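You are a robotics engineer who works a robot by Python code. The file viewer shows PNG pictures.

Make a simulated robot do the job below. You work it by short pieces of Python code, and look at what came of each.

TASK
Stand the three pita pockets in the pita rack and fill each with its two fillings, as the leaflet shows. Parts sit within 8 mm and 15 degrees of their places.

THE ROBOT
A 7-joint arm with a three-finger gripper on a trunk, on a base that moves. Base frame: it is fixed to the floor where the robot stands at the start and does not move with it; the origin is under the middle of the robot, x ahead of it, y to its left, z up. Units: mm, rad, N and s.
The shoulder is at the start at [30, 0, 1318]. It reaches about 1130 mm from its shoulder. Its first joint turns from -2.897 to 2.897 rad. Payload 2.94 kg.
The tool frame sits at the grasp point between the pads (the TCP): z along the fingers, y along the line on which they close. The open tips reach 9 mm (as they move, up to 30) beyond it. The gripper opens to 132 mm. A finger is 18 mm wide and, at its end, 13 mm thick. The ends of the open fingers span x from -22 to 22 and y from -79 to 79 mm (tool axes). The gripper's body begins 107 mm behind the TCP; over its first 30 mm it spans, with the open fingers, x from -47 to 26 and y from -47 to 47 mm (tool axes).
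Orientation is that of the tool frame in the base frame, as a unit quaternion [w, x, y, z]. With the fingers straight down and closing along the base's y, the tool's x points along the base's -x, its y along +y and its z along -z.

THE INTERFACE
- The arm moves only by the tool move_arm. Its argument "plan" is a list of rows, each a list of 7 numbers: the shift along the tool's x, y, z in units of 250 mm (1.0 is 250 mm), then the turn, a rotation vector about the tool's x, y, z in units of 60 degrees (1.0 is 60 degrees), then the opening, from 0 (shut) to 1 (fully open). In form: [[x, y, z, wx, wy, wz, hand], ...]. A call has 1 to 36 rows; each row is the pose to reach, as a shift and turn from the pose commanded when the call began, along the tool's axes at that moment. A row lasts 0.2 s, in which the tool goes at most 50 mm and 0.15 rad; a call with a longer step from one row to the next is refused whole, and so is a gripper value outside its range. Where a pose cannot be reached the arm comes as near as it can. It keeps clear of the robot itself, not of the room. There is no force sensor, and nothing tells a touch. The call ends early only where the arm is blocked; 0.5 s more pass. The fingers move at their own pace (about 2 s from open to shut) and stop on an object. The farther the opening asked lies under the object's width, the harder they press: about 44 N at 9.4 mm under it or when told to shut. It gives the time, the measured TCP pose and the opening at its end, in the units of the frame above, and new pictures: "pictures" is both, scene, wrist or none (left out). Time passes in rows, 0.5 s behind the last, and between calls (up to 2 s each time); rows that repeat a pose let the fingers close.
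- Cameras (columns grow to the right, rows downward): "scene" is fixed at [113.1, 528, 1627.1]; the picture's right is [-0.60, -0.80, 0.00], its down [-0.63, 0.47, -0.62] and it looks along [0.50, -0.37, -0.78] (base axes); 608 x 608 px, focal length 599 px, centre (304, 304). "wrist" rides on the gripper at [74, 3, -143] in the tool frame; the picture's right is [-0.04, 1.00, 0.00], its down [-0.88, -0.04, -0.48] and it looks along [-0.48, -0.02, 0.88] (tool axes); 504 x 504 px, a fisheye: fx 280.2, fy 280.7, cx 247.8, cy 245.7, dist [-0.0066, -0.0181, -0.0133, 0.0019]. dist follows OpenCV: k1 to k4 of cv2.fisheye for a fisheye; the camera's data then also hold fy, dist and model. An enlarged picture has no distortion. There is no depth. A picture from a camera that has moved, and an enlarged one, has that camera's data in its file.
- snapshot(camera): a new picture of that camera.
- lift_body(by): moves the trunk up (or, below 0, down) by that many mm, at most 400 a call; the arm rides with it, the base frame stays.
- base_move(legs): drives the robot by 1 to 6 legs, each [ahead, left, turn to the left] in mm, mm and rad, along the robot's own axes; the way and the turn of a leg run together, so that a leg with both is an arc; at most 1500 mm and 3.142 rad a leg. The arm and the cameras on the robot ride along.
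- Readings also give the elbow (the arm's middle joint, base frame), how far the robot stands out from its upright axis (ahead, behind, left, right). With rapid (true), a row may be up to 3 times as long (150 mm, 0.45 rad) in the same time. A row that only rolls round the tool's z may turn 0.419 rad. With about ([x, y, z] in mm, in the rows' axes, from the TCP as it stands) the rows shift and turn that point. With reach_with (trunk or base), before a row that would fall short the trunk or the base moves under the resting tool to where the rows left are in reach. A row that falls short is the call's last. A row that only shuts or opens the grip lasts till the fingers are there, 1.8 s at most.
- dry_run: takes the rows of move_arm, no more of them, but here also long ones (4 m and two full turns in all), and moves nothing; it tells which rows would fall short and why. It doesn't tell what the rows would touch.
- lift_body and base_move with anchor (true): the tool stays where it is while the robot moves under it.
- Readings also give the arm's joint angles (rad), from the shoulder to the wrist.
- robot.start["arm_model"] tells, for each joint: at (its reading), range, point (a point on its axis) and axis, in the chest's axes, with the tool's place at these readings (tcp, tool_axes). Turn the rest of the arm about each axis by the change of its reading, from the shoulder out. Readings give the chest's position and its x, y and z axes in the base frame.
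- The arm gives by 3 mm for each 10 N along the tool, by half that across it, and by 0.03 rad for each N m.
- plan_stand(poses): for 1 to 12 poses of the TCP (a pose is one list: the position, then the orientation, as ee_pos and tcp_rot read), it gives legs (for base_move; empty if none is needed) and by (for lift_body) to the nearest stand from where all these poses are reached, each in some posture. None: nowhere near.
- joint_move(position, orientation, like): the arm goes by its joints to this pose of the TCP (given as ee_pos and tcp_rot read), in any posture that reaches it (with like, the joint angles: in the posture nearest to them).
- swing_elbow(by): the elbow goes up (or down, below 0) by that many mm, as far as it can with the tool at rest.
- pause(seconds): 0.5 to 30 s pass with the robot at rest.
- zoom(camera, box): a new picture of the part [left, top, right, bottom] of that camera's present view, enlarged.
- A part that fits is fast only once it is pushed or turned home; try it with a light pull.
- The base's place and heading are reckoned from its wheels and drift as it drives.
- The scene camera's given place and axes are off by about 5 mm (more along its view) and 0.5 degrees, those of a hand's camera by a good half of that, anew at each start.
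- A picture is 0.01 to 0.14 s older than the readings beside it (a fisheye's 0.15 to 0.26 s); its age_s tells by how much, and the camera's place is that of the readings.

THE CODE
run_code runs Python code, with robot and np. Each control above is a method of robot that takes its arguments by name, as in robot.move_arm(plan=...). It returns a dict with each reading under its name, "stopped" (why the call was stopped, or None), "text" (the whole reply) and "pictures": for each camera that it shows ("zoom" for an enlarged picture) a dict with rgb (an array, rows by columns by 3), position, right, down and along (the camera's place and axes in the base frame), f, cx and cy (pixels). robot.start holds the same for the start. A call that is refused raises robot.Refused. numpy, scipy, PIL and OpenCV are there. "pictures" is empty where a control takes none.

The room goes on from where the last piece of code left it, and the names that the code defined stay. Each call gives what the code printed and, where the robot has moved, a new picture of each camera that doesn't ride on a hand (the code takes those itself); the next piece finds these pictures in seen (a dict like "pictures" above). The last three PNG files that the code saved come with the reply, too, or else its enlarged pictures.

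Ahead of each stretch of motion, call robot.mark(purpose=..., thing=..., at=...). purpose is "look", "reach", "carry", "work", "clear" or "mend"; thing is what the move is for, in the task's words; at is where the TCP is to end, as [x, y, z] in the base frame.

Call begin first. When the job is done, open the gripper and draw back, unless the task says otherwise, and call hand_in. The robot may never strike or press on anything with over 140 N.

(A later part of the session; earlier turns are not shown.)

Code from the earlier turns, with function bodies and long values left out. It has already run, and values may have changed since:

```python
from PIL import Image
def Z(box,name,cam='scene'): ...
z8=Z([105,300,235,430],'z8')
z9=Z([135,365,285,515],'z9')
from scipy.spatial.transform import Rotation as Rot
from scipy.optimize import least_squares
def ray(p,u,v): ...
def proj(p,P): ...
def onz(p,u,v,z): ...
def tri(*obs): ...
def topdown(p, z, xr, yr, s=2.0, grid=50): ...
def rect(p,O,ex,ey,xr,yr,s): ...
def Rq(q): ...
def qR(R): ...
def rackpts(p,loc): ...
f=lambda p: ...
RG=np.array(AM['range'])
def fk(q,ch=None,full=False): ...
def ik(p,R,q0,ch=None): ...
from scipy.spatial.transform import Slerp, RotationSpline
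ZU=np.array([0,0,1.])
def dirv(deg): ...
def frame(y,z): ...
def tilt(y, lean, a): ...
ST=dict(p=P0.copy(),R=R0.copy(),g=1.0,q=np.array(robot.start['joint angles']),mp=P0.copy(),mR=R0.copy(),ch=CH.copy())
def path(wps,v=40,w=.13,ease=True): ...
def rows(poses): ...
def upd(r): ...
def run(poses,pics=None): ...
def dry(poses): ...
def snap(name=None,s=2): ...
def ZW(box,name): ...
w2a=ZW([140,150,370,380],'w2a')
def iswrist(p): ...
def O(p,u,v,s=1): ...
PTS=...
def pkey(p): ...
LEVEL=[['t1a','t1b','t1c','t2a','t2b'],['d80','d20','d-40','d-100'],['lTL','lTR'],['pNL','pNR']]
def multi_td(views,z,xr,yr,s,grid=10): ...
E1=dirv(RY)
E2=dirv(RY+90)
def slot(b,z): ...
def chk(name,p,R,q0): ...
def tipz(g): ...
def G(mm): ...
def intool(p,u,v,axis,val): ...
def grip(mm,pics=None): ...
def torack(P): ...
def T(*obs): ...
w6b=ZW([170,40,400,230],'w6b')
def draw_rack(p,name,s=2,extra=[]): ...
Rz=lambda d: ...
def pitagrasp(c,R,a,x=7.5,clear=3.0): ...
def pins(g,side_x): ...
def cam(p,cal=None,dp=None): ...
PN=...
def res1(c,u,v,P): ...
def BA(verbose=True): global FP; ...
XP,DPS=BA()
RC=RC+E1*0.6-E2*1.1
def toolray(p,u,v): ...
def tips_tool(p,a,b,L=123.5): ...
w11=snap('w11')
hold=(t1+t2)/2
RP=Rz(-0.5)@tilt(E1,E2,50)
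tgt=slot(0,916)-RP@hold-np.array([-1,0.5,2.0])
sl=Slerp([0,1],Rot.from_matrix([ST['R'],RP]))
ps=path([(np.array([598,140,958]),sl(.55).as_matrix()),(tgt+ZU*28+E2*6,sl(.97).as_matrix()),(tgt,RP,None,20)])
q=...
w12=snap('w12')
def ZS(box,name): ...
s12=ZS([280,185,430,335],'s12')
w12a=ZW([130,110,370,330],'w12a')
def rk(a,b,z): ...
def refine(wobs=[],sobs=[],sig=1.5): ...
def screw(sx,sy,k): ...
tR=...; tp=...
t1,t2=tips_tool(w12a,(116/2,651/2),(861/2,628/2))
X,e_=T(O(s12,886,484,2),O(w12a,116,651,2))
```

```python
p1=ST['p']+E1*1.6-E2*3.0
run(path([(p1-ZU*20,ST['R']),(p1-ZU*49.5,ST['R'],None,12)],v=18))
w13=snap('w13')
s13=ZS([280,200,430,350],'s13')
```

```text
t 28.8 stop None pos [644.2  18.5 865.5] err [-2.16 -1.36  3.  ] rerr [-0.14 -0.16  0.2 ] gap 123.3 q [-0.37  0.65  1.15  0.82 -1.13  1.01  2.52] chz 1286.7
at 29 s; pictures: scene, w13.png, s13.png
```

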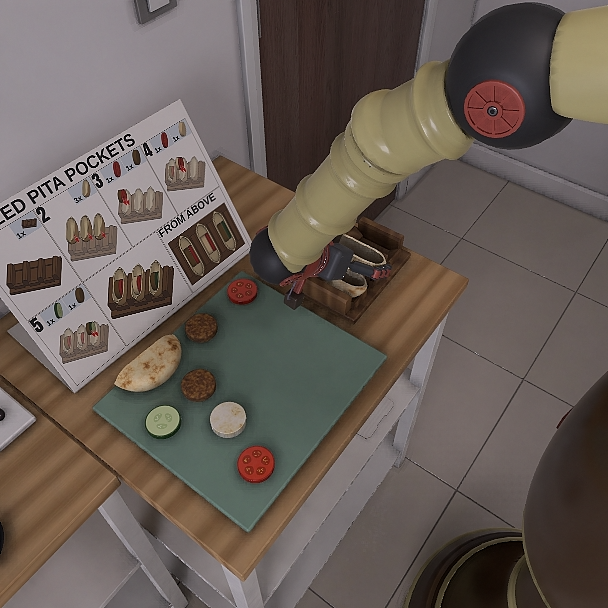

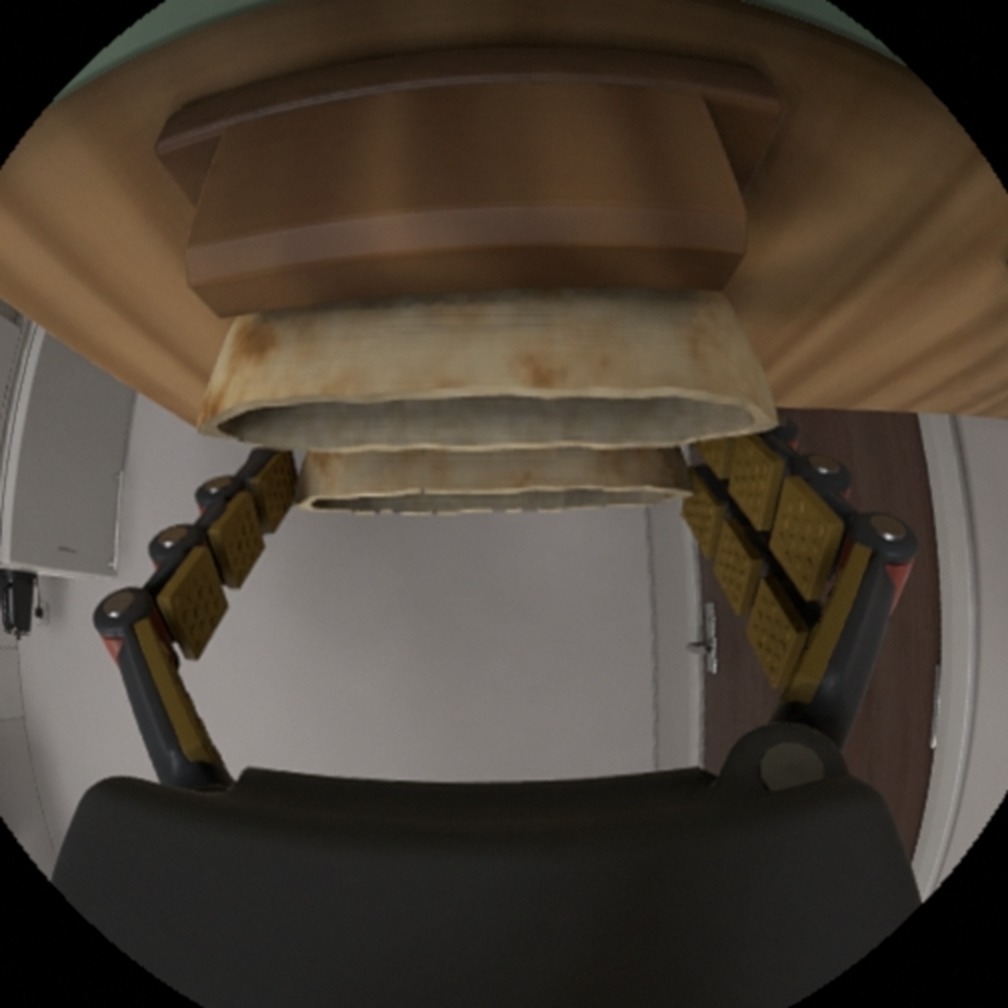

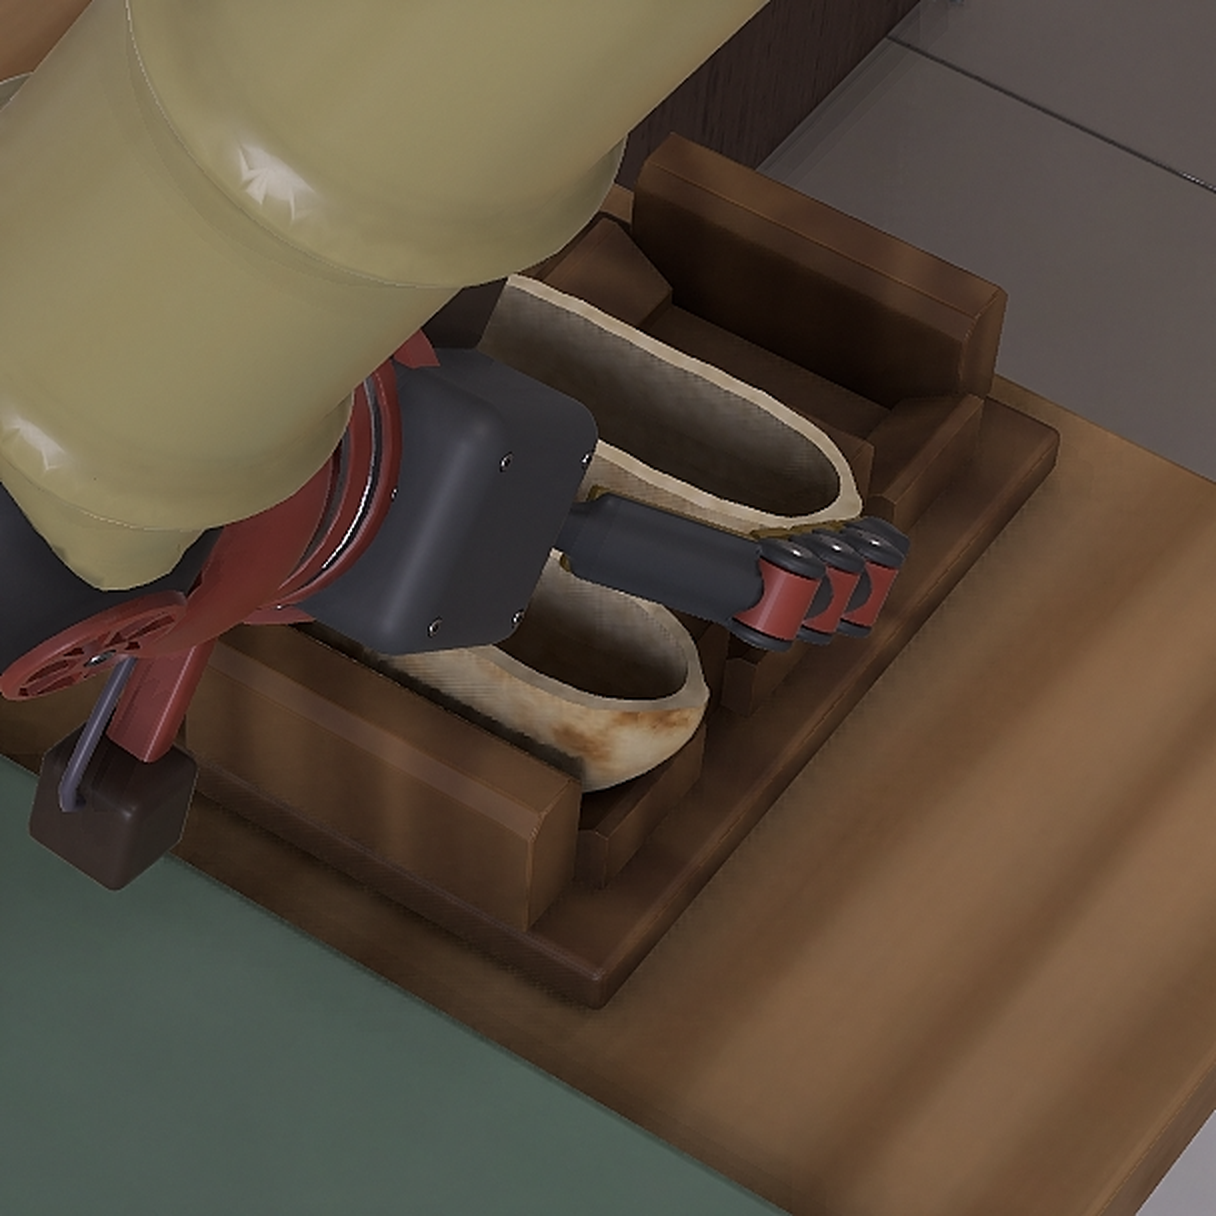

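```python
im=np.hstack([topdown(cam(z8),825.3,(530,740),(265,490),3,10),topdown(cam(z9),822,(400,610),(330,490),3,10)])
Image.fromarray(im).save('m1.png')
LP=np.array([XP[n] for n in['lTL','lTR','lBR','l3a','l3b','lfr','lBL']]);LC=LP.mean(0);LN=np.linalg.svd(LP-LC)[2][2];LN*=np.sign(LN[2]);print(LN,np.degrees(np.arcsin(LN[2])))
cC=(onz(cam(z8),321,162,828.8)+onz(cam(z8),44,392,828.8))/2;dC=onz(cam(z8),44,392,828.8)-onz(cam(z8),321,162,828.8);yC=np.degrees(np.arctan2(dC[1],dC[0]));print(cC,yC,np.linalg.norm(dC),(cC-LC)@LN)
RCc=tilt(dirv(yC),dirv(yC-90),22)
pC,hC=pitagrasp(cC,RCc,22,x=7.5,clear=3);print(pC,hC)
for L in[(-47,0,-107),(-50,0,-180),(-55,0,-268),(-22,70,-60)]:print(L,(pC+RCc@np.array(L)-LC)@LN)
for dz in(0,-60,-120):
    ch=ST['ch']+[0,0,dz];q,e=ik(pC,RCc,np.array([-.5,1.2,.3,.6,0,1.4,0]),ch);print(dz,q,e)
    q,e=ik(slot(-60,868),tilt(-E1,-E2,68),np.array([.4,1.3,.5,.5,.8,1.7,-2.4]),ch);print(dz,q,e)
```

```text
[-0.84 -0.2   0.5 ] 29.863525820343312
[690.27 412.41 828.8 ] 103.00676760368535 123.30759661211222 56.0399298334125
[685.02 411.19 835.47] [-7.5   0.    4.16]
(-47, 0, -107) 32.11959768316179
(-50, 0, -180) 39.135230146255935
(-55, 0, -268) 46.221879382742614
(-22, 70, -60) 50.4238789200478
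0 [-0.52  1.8  -0.18  0.28  0.11  1.57  0.28] 0.16628119369956607
0 [ 0.39  1.46  0.41  0.4   0.82  1.78 -2.5 ] 2.6462736189922458e-05
-60 [-0.52  1.73 -0.18  0.28  0.11  1.66  0.28] 0.07825522971948913
-60 [ 0.39  1.27  0.51  0.5   0.82  1.77 -2.5 ] 4.5623266458746135e-06
-120 [-0.52  1.66 -0.18  0.28  0.11  1.74  0.29] 0.01954089070944505
-120 [ 0.39  1.12  0.55  0.59  0.82  1.79 -2.49] 1.624903218700735e-05
at 29 s; pictures: m1.png
```

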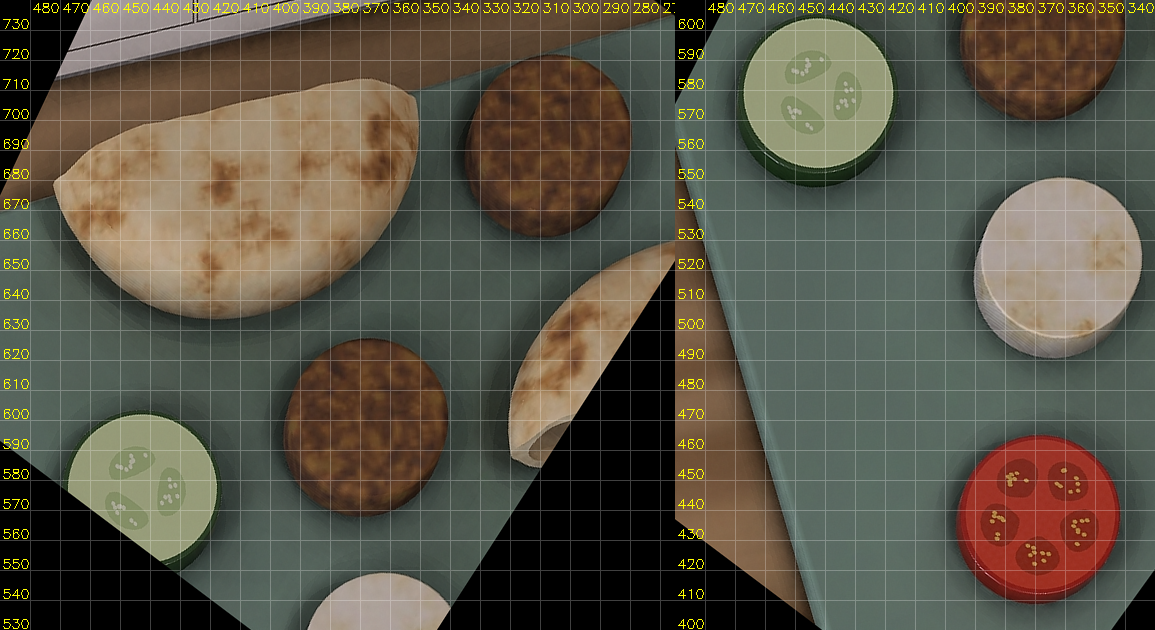

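```python
def ikm(p,R,q0,ch):
    # IK that keeps off the limits
    mid=RG.mean(1);hw=(RG[:,1]-RG[:,0])/2
    def f(q):
        a,b=fk(q,ch); return np.r_[(a-p)/10,Rot.from_matrix(b@R.T).as_rotvec()*30,((q-mid)/hw)**5*.05]
    r=least_squares(f,np.clip(q0,RG[:,0]+1e-3,RG[:,1]-1e-3),bounds=(RG[:,0],RG[:,1])); return r.x,round(float(np.linalg.norm(r.fun[:6])*10),1)
for a in(12,16,22):
    R_=tilt(dirv(yC),dirv(yC-90),a);p_,_=pitagrasp(cC,R_,a)
    for d in([0,0,0],[0,0,-60],[0,0,-120],[80,0,0]):
        ch=ST['ch']+d
        print(a,d,*ikm(p_,R_,np.array([-.5,1.2,.3,.6,0,1.4,0]),ch),*ikm(slot(-72,866),tilt(-E1,-E2,90-a),np.array([.4,1.3,.5,.5,.8,1.7,-2.4]),ch))
```

```text
12 [0, 0, 0] [-0.54  1.46  0.09  0.57  0.07  1.22  0.28] 0.0 [ 0.41  1.86 -0.06  0.4   0.93  1.98 -2.42] 0.0
12 [0, 0, -60] [-0.54  1.32  0.12  0.66  0.07  1.24  0.28] 0.0 [ 0.41  1.6   0.03  0.67  0.9   1.92 -2.5 ] 0.0
12 [0, 0, -120] [-0.54  1.23  0.11  0.73  0.07  1.27  0.28] 0.0 [ 0.41  1.47  0.01  0.85  0.9   1.91 -2.52] 0.0
12 [80, 0, 0] [-0.59  1.14  0.38  0.83  0.09  0.99  0.31] 0.0 [ 0.46  1.46  0.27  0.8   0.81  1.79 -2.7 ] 0.0
16 [0, 0, 0] [-0.53  1.64 -0.05  0.42  0.08  1.41  0.28] 0.0 [ 0.41  1.72  0.03  0.51  0.87  1.88 -2.48] 0.0
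16 [0, 0, -60] [-0.53  1.45  0.02  0.55  0.08  1.39  0.28] 0.0 [ 0.41  1.54  0.05  0.73  0.86  1.85 -2.53] 0.0
16 [0, 0, -120] [-0.53  1.33  0.04  0.62  0.08  1.41  0.28] 0.0 [ 0.41  1.41  0.02  0.89  0.86  1.84 -2.53] 0.0
16 [80, 0, 0] [-0.58  1.22  0.3   0.79  0.11  1.1   0.29] 0.0 [ 0.45  1.35  0.43  0.73  0.79  1.74 -2.69] 0.0
22 [0, 0, 0] [-0.52  1.8  -0.18  0.28  0.11  1.57  0.28] 16.6 [ 0.4   1.58  0.13  0.61  0.8   1.76 -2.54] 0.0
22 [0, 0, -60] [-0.52  1.73 -0.18  0.28  0.11  1.66  0.28] 7.8 [ 0.4   1.43  0.11  0.8   0.8   1.74 -2.55] 0.0
22 [0, 0, -120] [-0.52  1.67 -0.18  0.28  0.11  1.74  0.29] 2.0 [ 0.4   1.32  0.06  0.95  0.8   1.75 -2.55] 0.0
22 [80, 0, 0] [-0.57  1.35  0.18  0.69  0.13  1.28  0.28] 0.0 [ 0.44  1.2   0.67  0.61  0.75  1.67 -2.67] 0.0
at 29 s; pictures: none, as the robot has not moved
```

```python
robot.mark(purpose='clear',thing='pita pocket',at=list(map(float,ST['p']+ZU*50+E2*15)))
p0=ST['p'].copy();R0_=ST['R'].copy()
run([(p0,R0_,1.0)])
RCc=tilt(dirv(yC),dirv(yC-90),16)
pC,hC=pitagrasp(cC,RCc,16,x=7.5,clear=4.2);print(pC,hC)
robot.mark(purpose='reach',thing='pita pocket',at=list(map(float,pC)))
sl=Slerp([0,1],Rot.from_matrix([R0_,RCc]))
hov=pC+ZU*115-dirv(yC-90)*3
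ps=path([(p0+ZU*48+E2*14,R0_,1,25),(np.array([640,210,955]),sl(.55).as_matrix()),(hov,RCc)])
dry(ps+[(pC,RCc,1)])
run(ps)
r=robot.lift_body(by=-60);ST['p']=ST['p']-ZU*60;upd(r)
w14=snap('w14')
s14=ZS([290,205,410,325],'s14')
```

```text
t 29.5 stop None pos [644.2  18.8 864.5] err [-2.16 -1.06  2.  ] rerr [-0.09 -0.2   0.32] gap 131.8 q [-0.37  0.65  1.14  0.82 -1.13  1.01  2.52] chz 1286.7
[684.4  411.05 834.98] [-7.5   0.    4.28]
19 every row is in reach
t 33.8 stop None pos [678.5 410.4 952.1] err [-2.98  0.03  2.12] rerr [-0.14  0.07  0.11] gap 131.8 q [-0.54  1.21  0.28  0.49  0.08  1.42  0.28] chz 1288.0
t 35.1 stop None pos [679.6 411.9 894.6] err [-1.88  1.53  4.62] rerr [-0.03 -0.04 -0.02] gap 131.8 q [-0.54  1.2   0.36  0.39  0.08  1.45  0.29] chz 1231.4
at 35 s; pictures: scene, w14.png, s14.png
```

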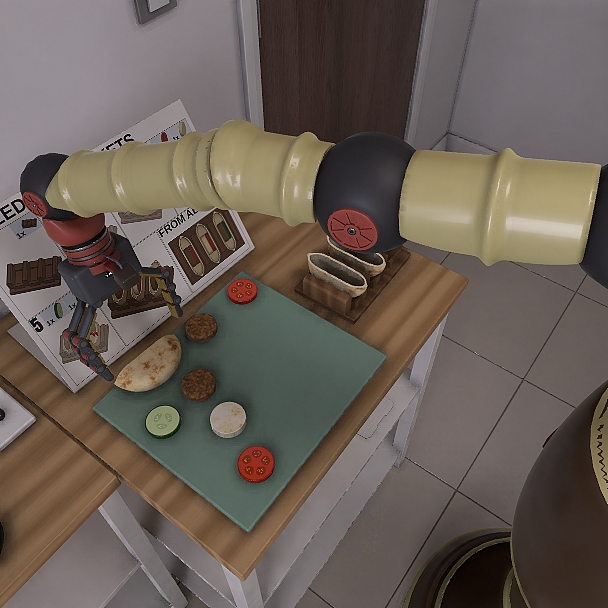

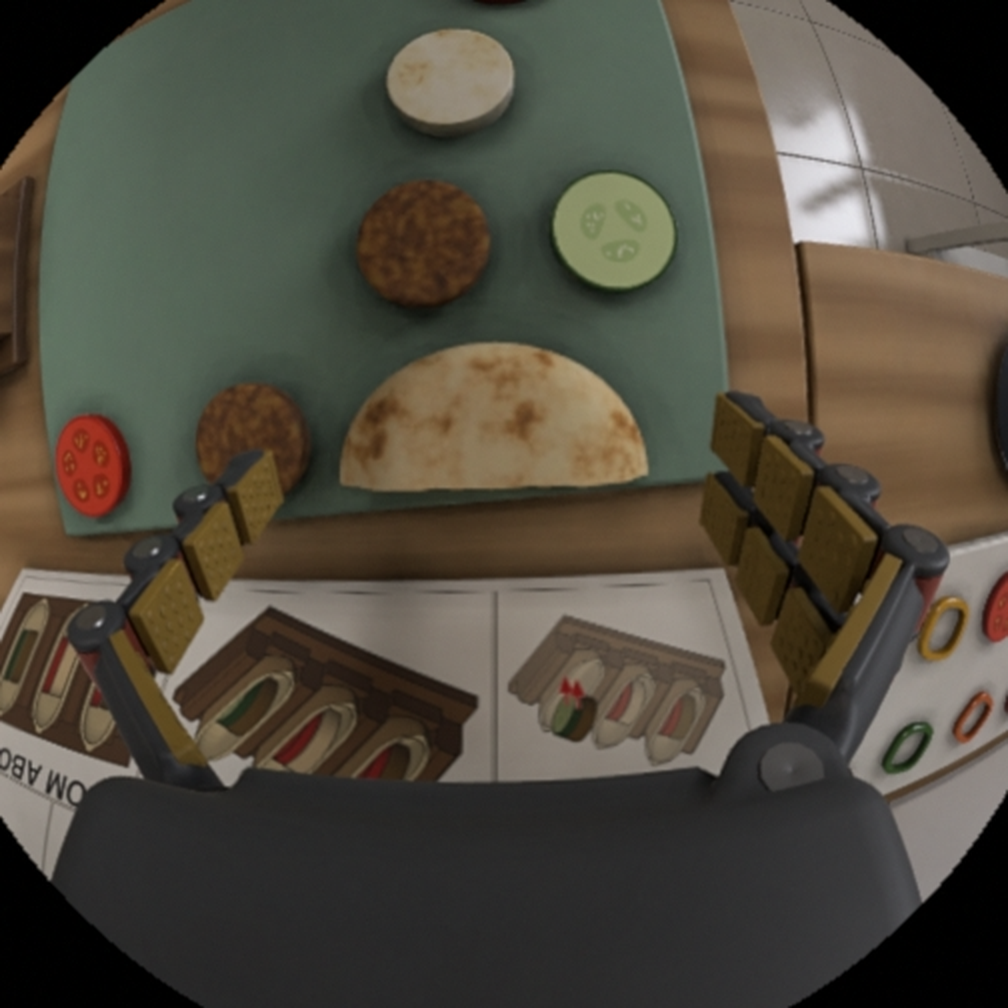

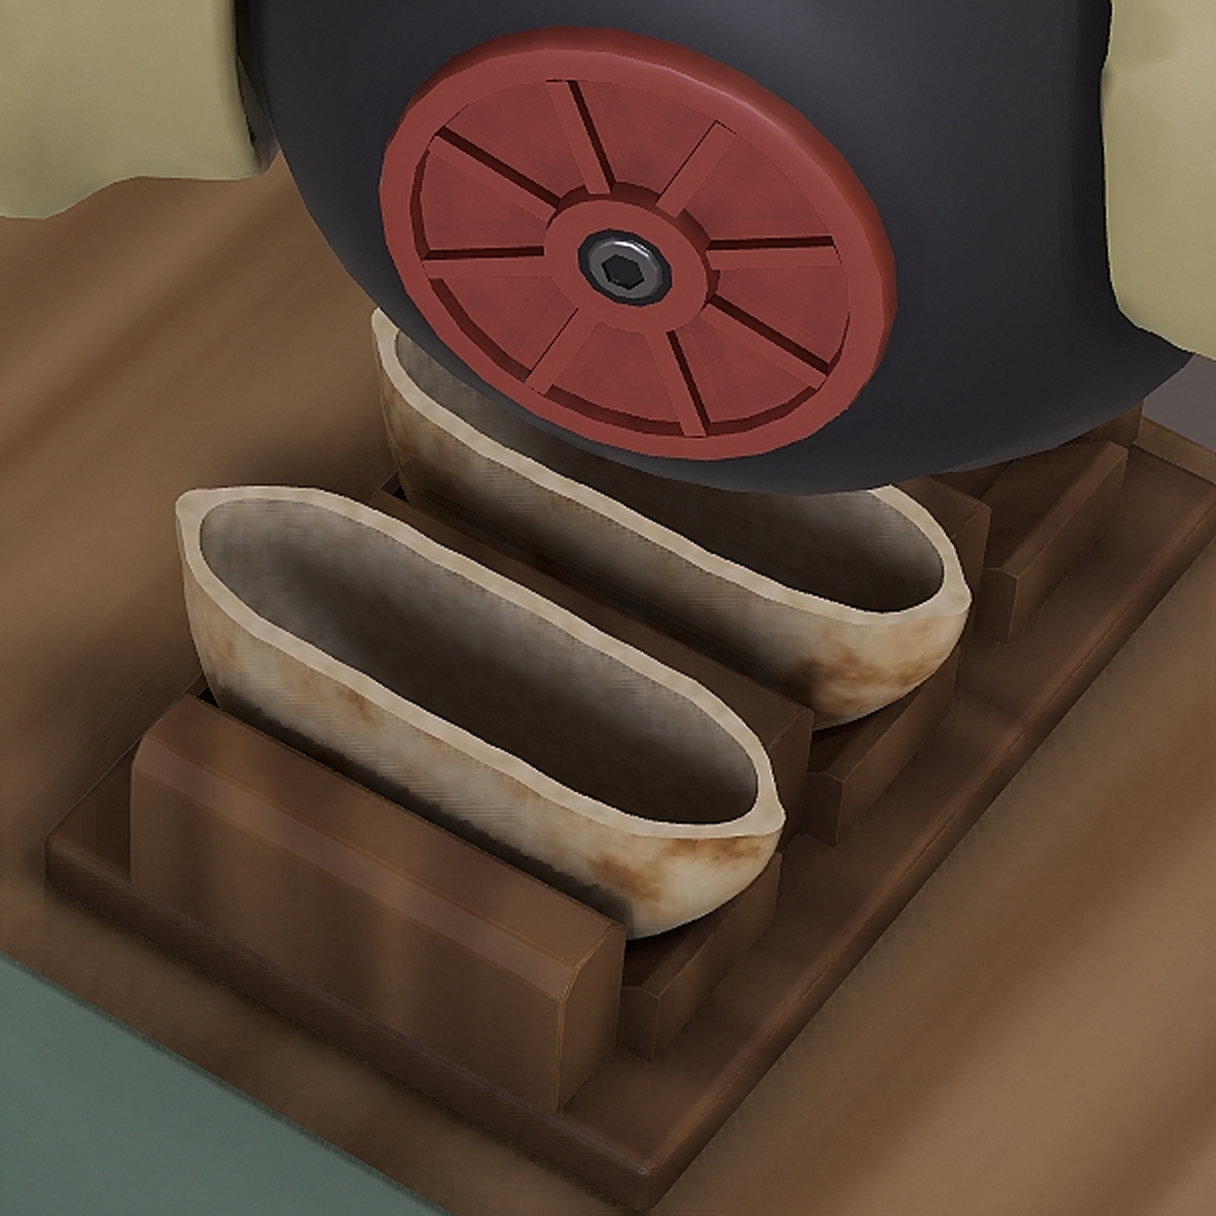

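```python
w14a=ZW([90,130,340,380],'w14a')
w14b=ZW([160,0,350,170],'w14b')
s14b=ZS([50,255,200,405],'s14b')
```

```text
at 35 s; pictures: w14a.png, w14b.png, s14b.png
```

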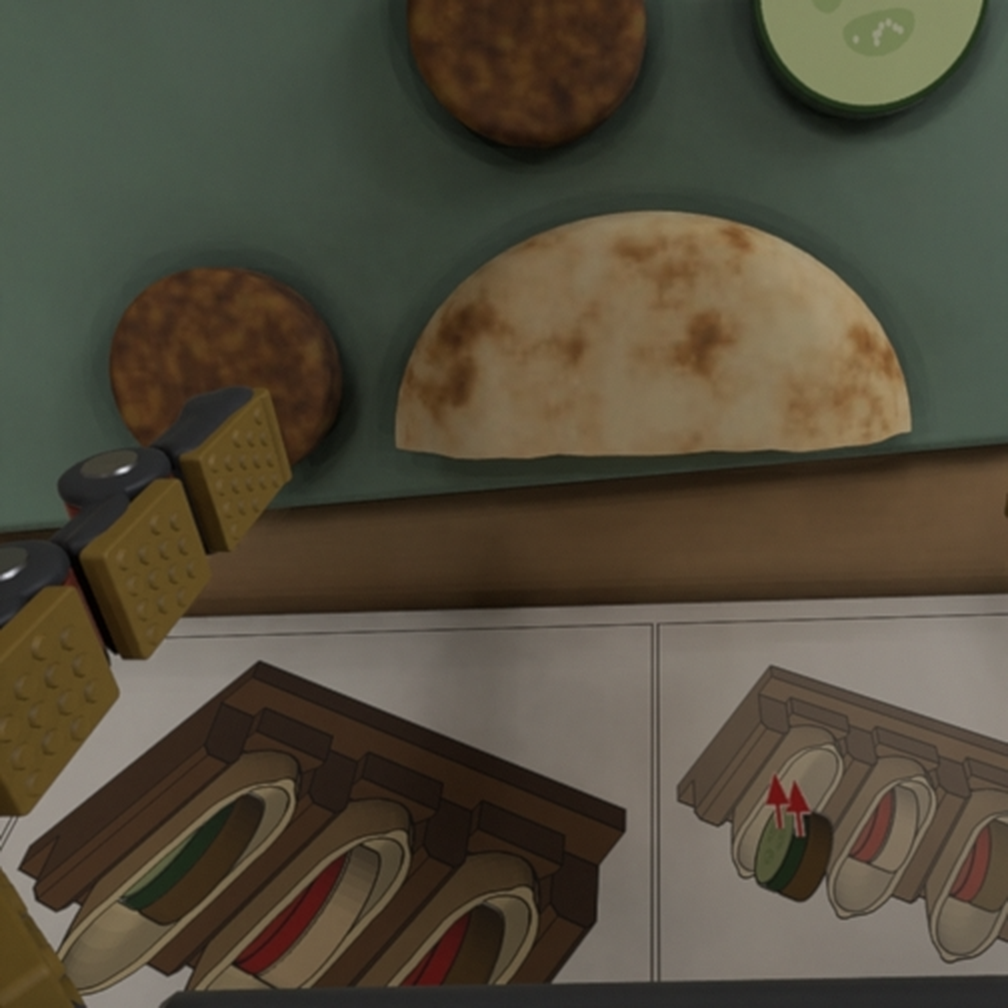

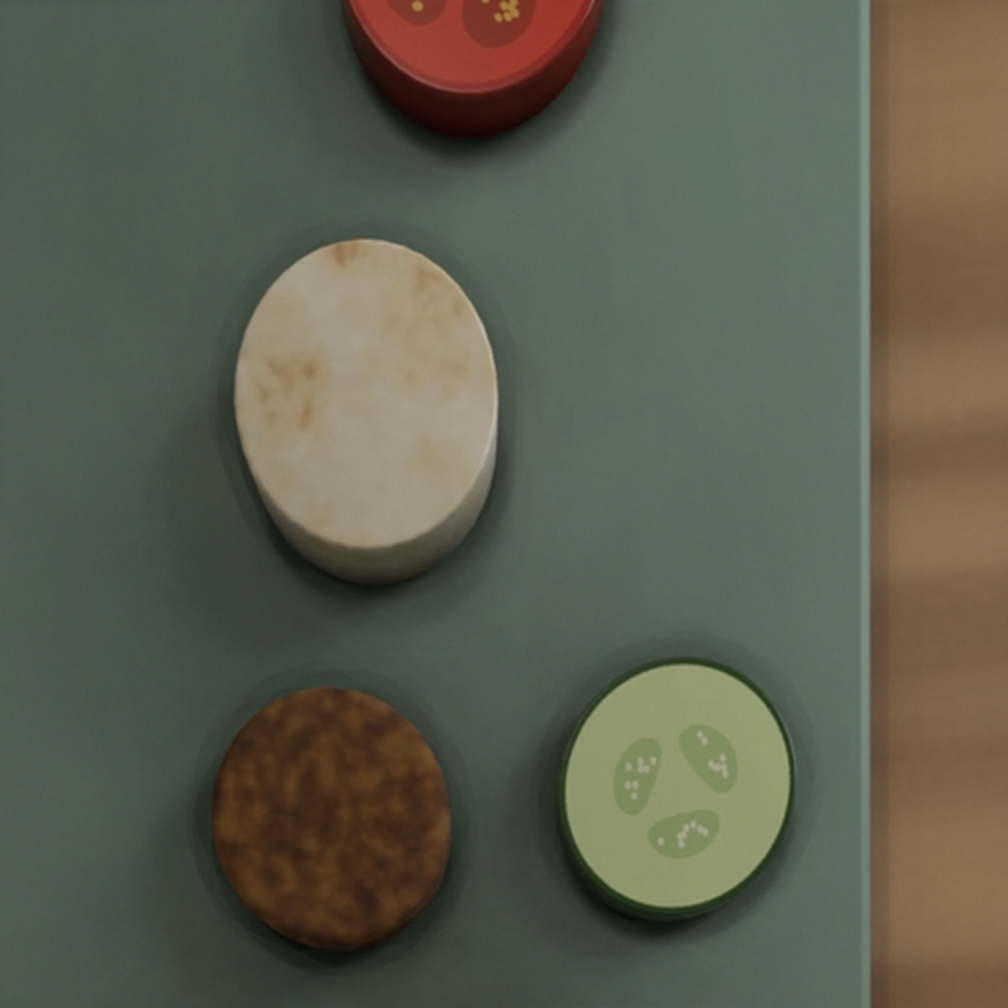

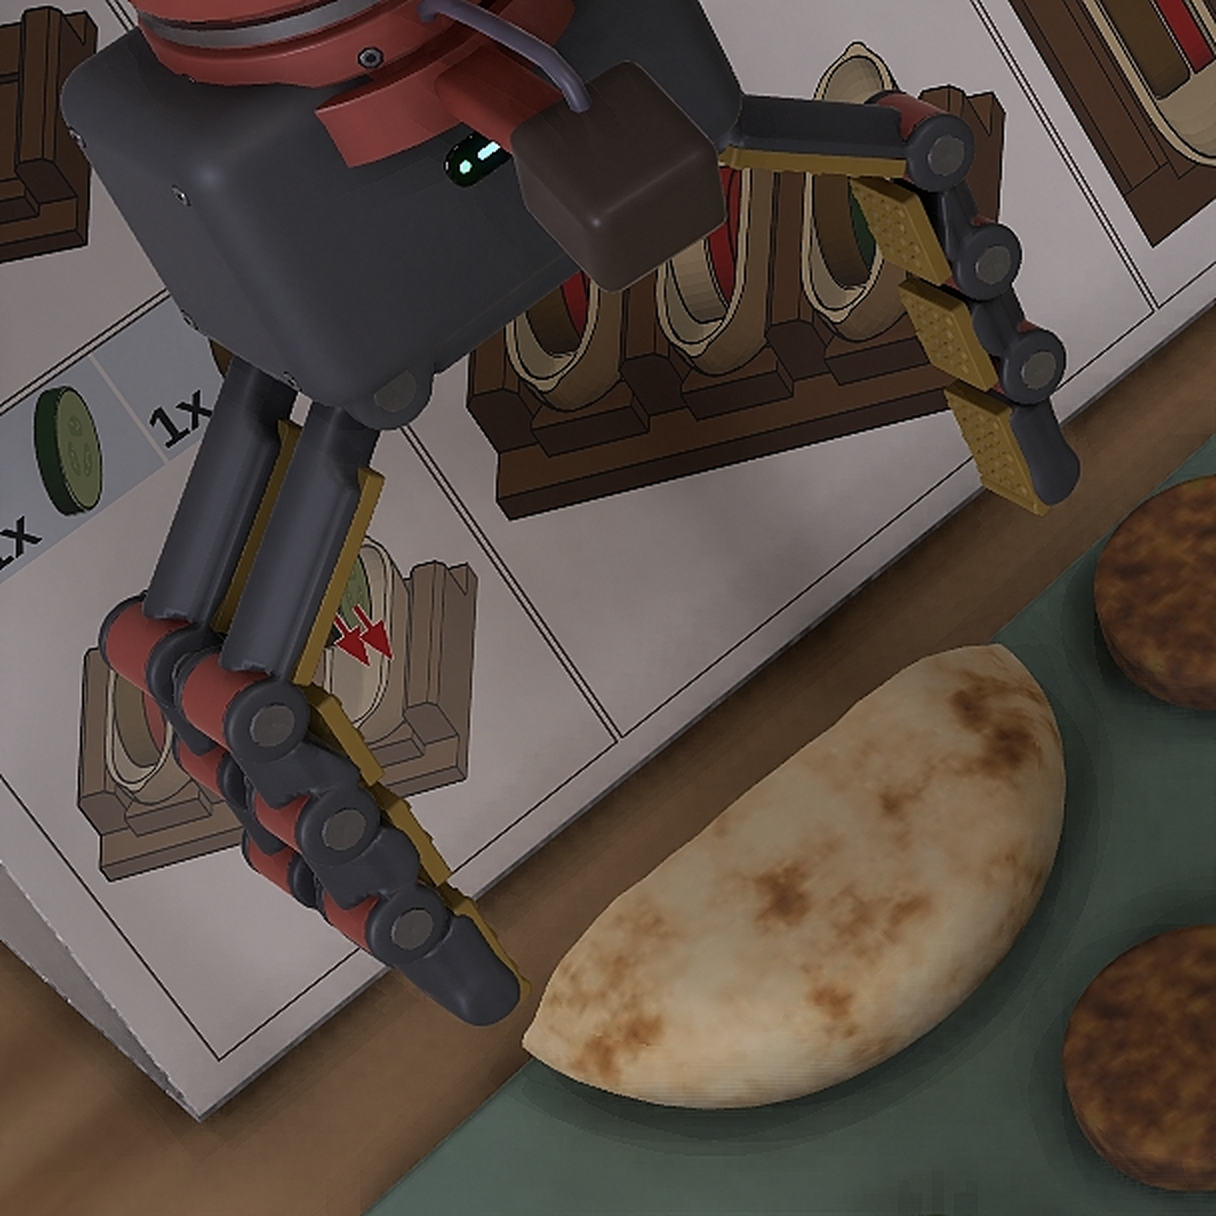

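```python
PTS['l3a'].append(O(w14a,626,810,2));PTS['l3b'].append(O(w14a,260,660,2))
PTS['l5a']=[O(s14b,107,881,2),O(w14,724,660,2)];PTS['l5b']=[O(s14b,466,778,2),O(w14a,771,666,2)]
PTS['lx']=[O(s14b,617,742,2),O(w14a,658,623,2)]
PTS['Cl']=[O(z8,44,392),O(w14a,911,431,2)];PTS['Cr']=[O(z8,321,162),O(w14a,395,447,2),O(w2a,682,440,2),O(w6b,700,497,2)]
PTS['cuA']=[O(z9,109,248),O(w14b,709,758,2)];PTS['cuB']=[O(z9,136,213),O(w14b,638,776,2)];PTS['cuC']=[O(z9,93,214),O(w14b,684,834,2)]
LEVEL.append(['cuA','cuB','cuC'])
PTS['t1c'].append(O(w14b,500,12,2));PTS['t1c'].pop()
PN+=[((1,0),O(s14b,272,723,2)),((1,1),O(s14b,344,829,2)),((1,2),O(s14b,419,928,2)),((-1,0),O(s14b,946,153,2)),((-1,1),O(s14b,992,263,2)),((-1,2),O(s14b,1038,371,2))]
XP,DPS=BA()
def fitdisc(obs,z):
    P=np.array([onz(cam(p),u,v,z) for p,u,v in obs])[:,:2]
    r=least_squares(lambda x:np.linalg.norm(P-x[:2],axis=1)-x[2],np.r_[P.mean(0),27]);return r.x,round(float(np.abs(r.fun).max()),2)
zb=XP['t1a'][2]-9
print('cheese',fitdisc([O(w14b,*a,2) for a in[(365,238),(235,398),(498,402),(371,547),(273,280),(458,287),(275,500),(466,497)]],zb+15))
print('cuc',fitdisc([O(w14b,*a,2) for a in[(686,657),(561,788),(795,772),(666,912),(603,690),(764,693)]],zb+9))
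print('F2',fitdisc([O(w14b,*a,2) for a in[(332,687),(212,818),(451,822),(246,723),(418,726)]],zb+12.5))
print('F1',fitdisc([O(w14a,*a,2) for a in[(212,266),(109,365),(139,295),(135,437),(298,300)]],zb+12.5))
```

```text
scene [-5.95  0.6   6.77] [ 0.02 -0.26 -0.08] wrist [  71.63    5.2  -137.73] [ 0.31 -0.06 -0.11] fp [  65.95    8.34  -15.68   16.97   46.37 -159.33 -119.31   67.75    8.88   12.95    9.89   79.98   79.39   78.43  -71.85  -45.86  -19.57]
[ 495.3 -208.5 1092. ] [-0.16  0.06  0.07] [0.11 0.04 0.01]
[ 534.1   16.3 1002.4] [0.87 1.   0.85] [-0.22 -0.12 -0.03]
[563.3 253.9 916.1] [-0.8  -0.92  0.28] [ 0.12 -0.09 -0.25]
[575.6 242.5 900.7] [ 2.07  1.09 -0.58] [ 0.27 -0.11  0.02]
[630.6  60.1 913.2] [-0.43 -0.79 -0.35] [-0.08  0.05  0.04]
[679.6 411.9 894.6] [-0.34 -0.3  -0.5 ] [-0.03  0.48  0.15]
Br:1.6 Bl:1.9 Bl:1.2 Al:1.3 d80:1.8 d-40:1.5 d-100:1.9 pNR:1.8 pNR:1.9 bNR:2.8 bNR:1.7 t1c:1.5 t2b:1.6 F:1.6 F:1.6 P:2.4 P:2.1 P:1.2
lTL [829.23 281.34 898.34]; lTR [859.63 148.22 898.25]; lBR [816.22 138.43 821.16]; l3a [772.13 423.58 856.93]; l3b [772.64 321.43 818.55]; lfr [812.31 130.56 810.23]; Br [614.1  200.29 828.38]; Bl [587.47 320.53 830.49]; Al [539.8  291.31 830.73]; Ar [585.33 176.37 828.1 ]; Cl [676.65 473.8  829.95]; Cr [704.51 352.73 828.55]; d80 [580.06  74.49 845.4 ]; d20 [598.33  17.24 845.53]; d-40 [616.09 -40.12 845.53]; d-100 [633.38 -96.6  845.54]; pNL [556.74  87.17 809.48]; pNR [ 616.44 -103.03  809.5 ]; bNR [470.76  87.7  806.9 ]; bNL [370.41 427.92 809.95]; t1a [450.72 359.23 819.07]; t1b [425.67 369.12 819.03]; t1c [451.66 375.84 819.07]; t2a [711.88 199.76 819.05]; t2b [716.7  215.51 819.03]; lBL [786.26 271.99 821.37]; d40 [591.44  35.27 845.61]; d40f [676.63  62.79 841.  ]; d-20 [609.04 -21.66 845.12]; Ptn [567.96  51.47 912.2 ]; Ptf [684.96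  90.27 912.08]; P1n [570.64  49.95 863.86]; P1f [687.51  87.77 868.68]; d100 [574.37  92.63 845.53]; l5a [743.34 522.52 850.28]; l5b [744.38 455.03 824.98]; lx [743.86 424.91 811.86]; cuA [572.59 448.45 820.15]; cuB [579.22 433.56 820.16]; cuC [589.04 446.68 820.12]
cheese (array([521.07, 361.57,  27.13]), 0.44)
cuc (array([579.59, 443.09,  26.73]), 0.18)
F2 (array([601.56, 367.09,  27.29]), 0.27)
F1 (array([697.99, 306.53,  28.03]), 0.38)
at 35 s; pictures: none, as the robot has not moved
```

```python
RC=RC+np.array([0.4,0.2,0])
cC=np.array([690.7,413.3,828.8])
pC,hC=pitagrasp(cC,RCc,16,x=7.0,clear=3.7);print(pC,hC)
cmd=pC-np.array([-2.0,1.2,3.3])
run(path([(cmd+ZU*16,RCc),(cmd,RCc,None,14)],v=25))
w15=snap('w15')
w15a=ZW([125,150,365,330],'w15a')
```

```text
[685.19 412.03 834.48] [-7.   0.   3.9]
t 36.7 stop None pos [686.1 411.5 833.2] err [-1.09  0.67  2.02] rerr [-0.15  0.06 -0.  ] gap 131.8 q [-0.53  1.38  0.26  0.31  0.08  1.45  0.28] chz 1231.3
at 37 s; pictures: scene, w15.png, w15a.png
```

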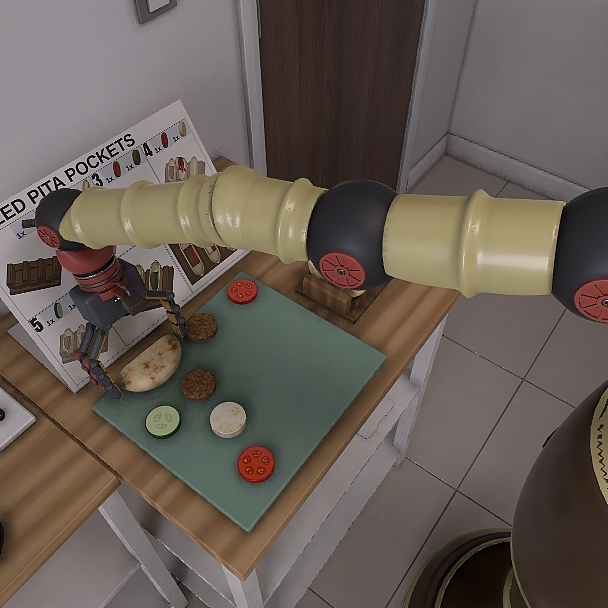

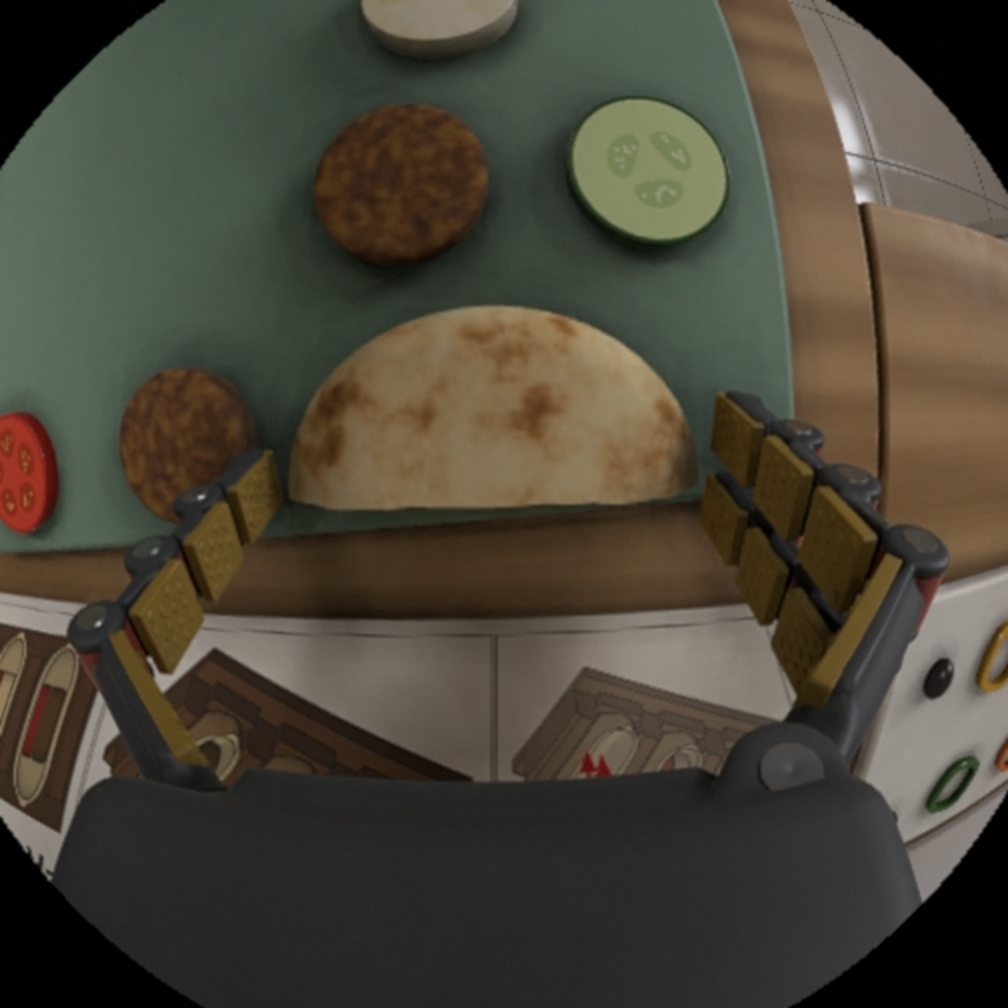

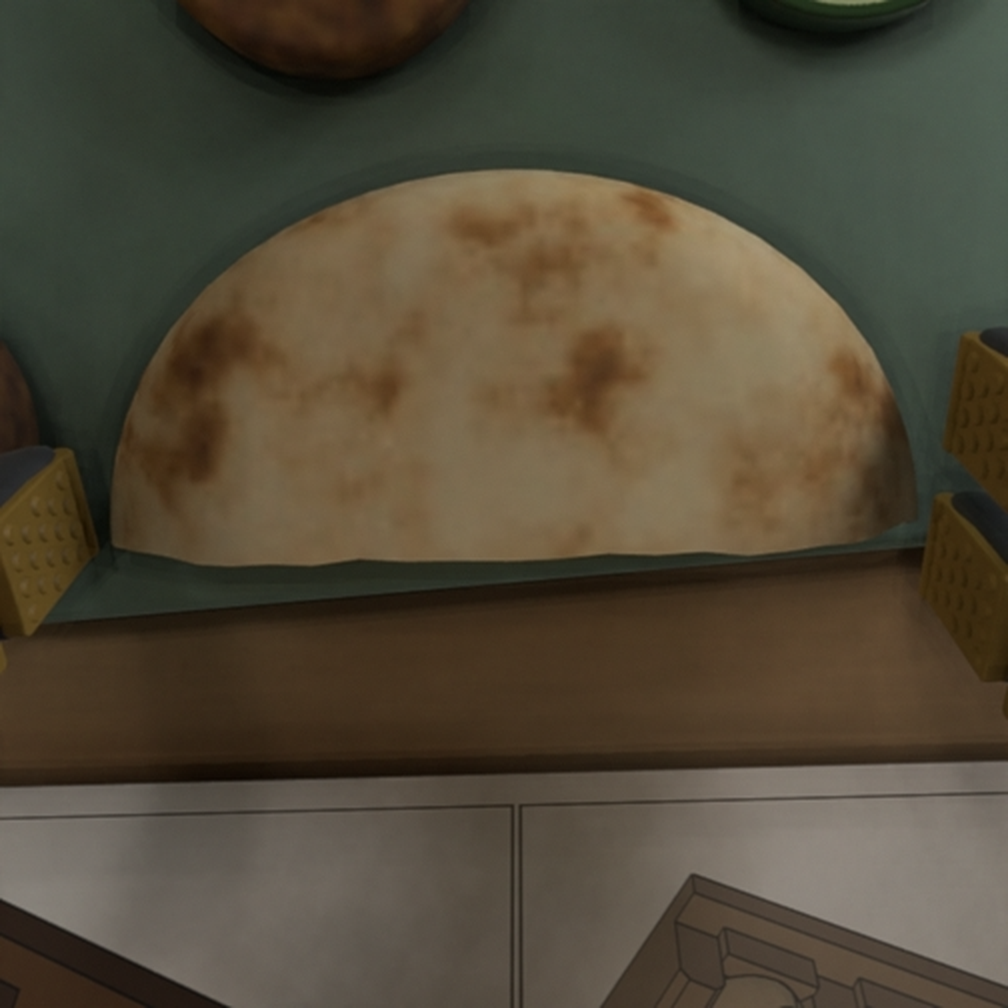

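```python
t1,t2=tips_tool(w15a,(111/2,544/2),(918/2,518/2));print(t1,t2)
grip(117)
robot.mark(purpose='carry',thing='pita pocket',at=list(map(float,slot(-60,870))))
run(path([(ST['p']+np.array([-10,-6,55]),ST['R'])],v=28))
w16=snap('w16')
hold=(t1+t2)/2
RP=Rz(-0.0)@tilt(-E1,-E2,74)
tgt=slot(-60,916)-RP@hold-np.array([-1,0.5,2.0])
sl=Slerp([0,1],Rot.from_matrix([ST['R'],RP]))
ps=path([(np.array([625,180,960]),sl(.4).as_matrix()),(tgt+ZU*32+E2*8,sl(.94).as_matrix()),(tgt,RP,None,20)],v=45)
dry(ps+[(tgt-ZU*48,RP,ST['g'])])
q=ST['q']
for p,R,g in ps[::3]+[ps[-1]]:
    q,e_=ikm(p,R,q,ST['ch']);print(p,q,e_,'cam',torack(p+R@[76,4,-148]))
```

```text
[ -4.93 -61.47   3.45] [-5.2  62.03  3.45]
t 37.7 stop None pos [685.8 411.2 834.3] err [-1.39  0.37  3.12] rerr [-0.28  0.16  0.01] gap 123.7 q [-0.53  1.38  0.26  0.32  0.08  1.45  0.28] chz 1231.4
t 38.9 stop None pos [675.8 406.6 888.1] err [-1.39  1.77  1.92] rerr [-0.04 -0.04 -0.13] gap 123.7 q [-0.53  1.16  0.39  0.44  0.08  1.41  0.28] chz 1231.3
20 every row is in reach
[670.39 385.06 894.97] [-0.5   1.15  0.15  0.85  0.1   1.23  0.19] 0.0 cam [  96.08  348.16 1056.87]
[639.49 282.2  938.01] [-0.34  0.74  0.29  1.36  0.3   0.81 -0.4 ] 0.0 cam [   6.56  216.   1083.47]
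[625.2  190.42 959.69] [-0.12  0.51  0.53  1.45  0.66  0.76 -1.17] 0.0 cam [ -48.96   89.38 1074.98]
[631.78 102.81 958.81] [ 0.12  0.35  1.02  1.04  0.81  1.04 -1.7 ] 0.0 cam [ -66.58  -33.68 1034.32]
[648.74  18.83 954.08] [ 0.31  0.62  0.89  0.87  0.85  1.36 -2.1 ] 0.0 cam [ -56.78 -145.42  985.59]
[663.51 -36.62 944.99] [ 0.39  1.19  0.13  1.09  0.85  1.63 -2.43] 0.0 cam [ -26.63 -214.71  934.27]
[667.74 -50.5  910.09] [ 0.4   1.44  0.04  0.86  0.86  1.83 -2.54] 0.0 cam [  -2.91 -228.7   877.82]
[667.74 -50.5  910.09] [ 0.4   1.44  0.04  0.86  0.86  1.83 -2.54] 0.0 cam [  -2.91 -228.7   877.82]
at 39 s; pictures: scene, w16.png
```

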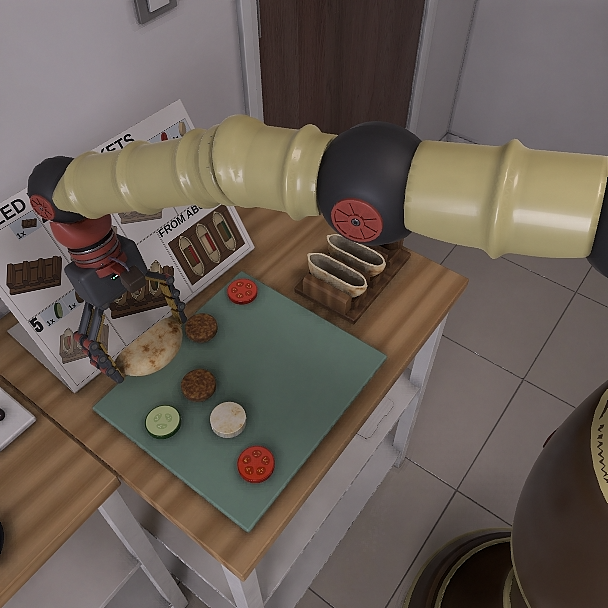

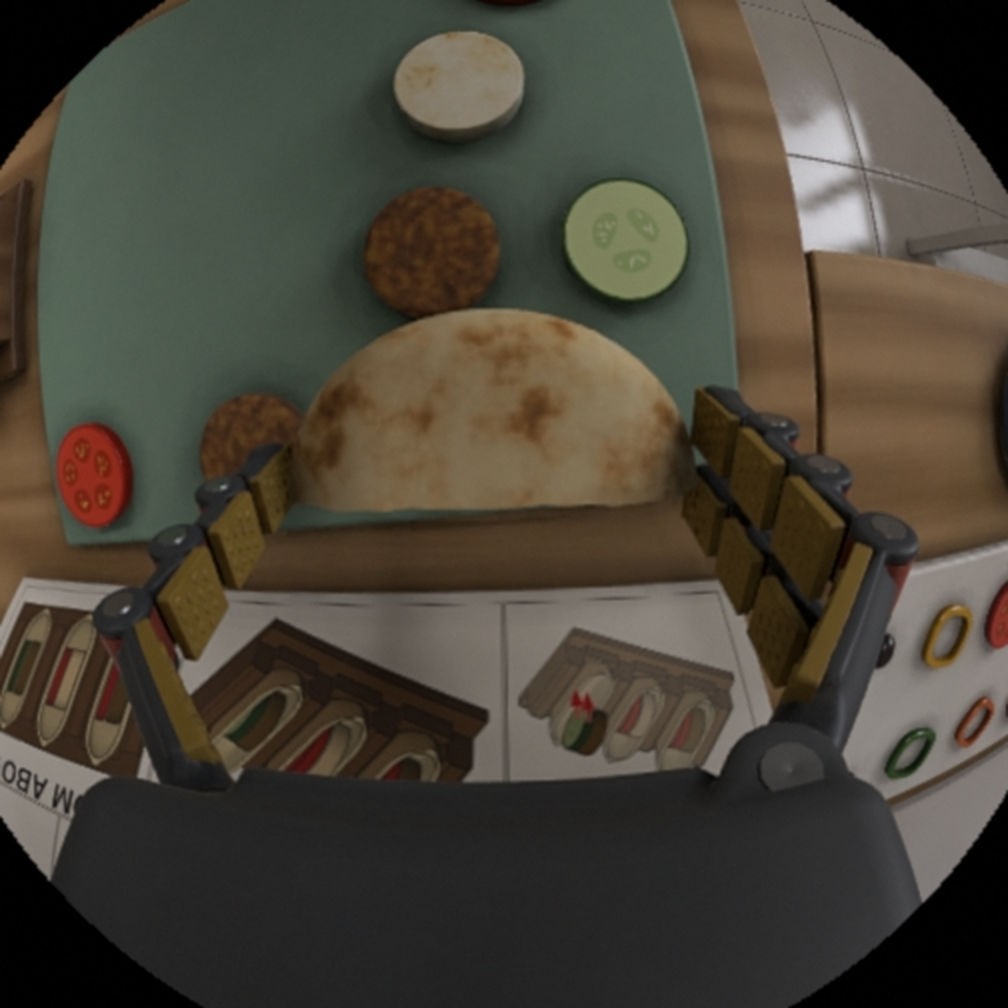

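```python
run(ps)
w17=snap('w17')
s17=ZS([300,170,450,320],'s17')
w17a=ZW([120,90,380,330],'w17a')
```

```text
t 44.0 stop None pos [667.8 -50.6 911.7] err [ 0.06 -0.1   1.61] rerr [-0.13  0.09  0.2 ] gap 123.7 q [ 0.39  1.22  0.59  0.43  0.88  1.89 -2.46] chz 1230.2
at 44 s; pictures: scene, w17.png, s17.png, w17a.png
```

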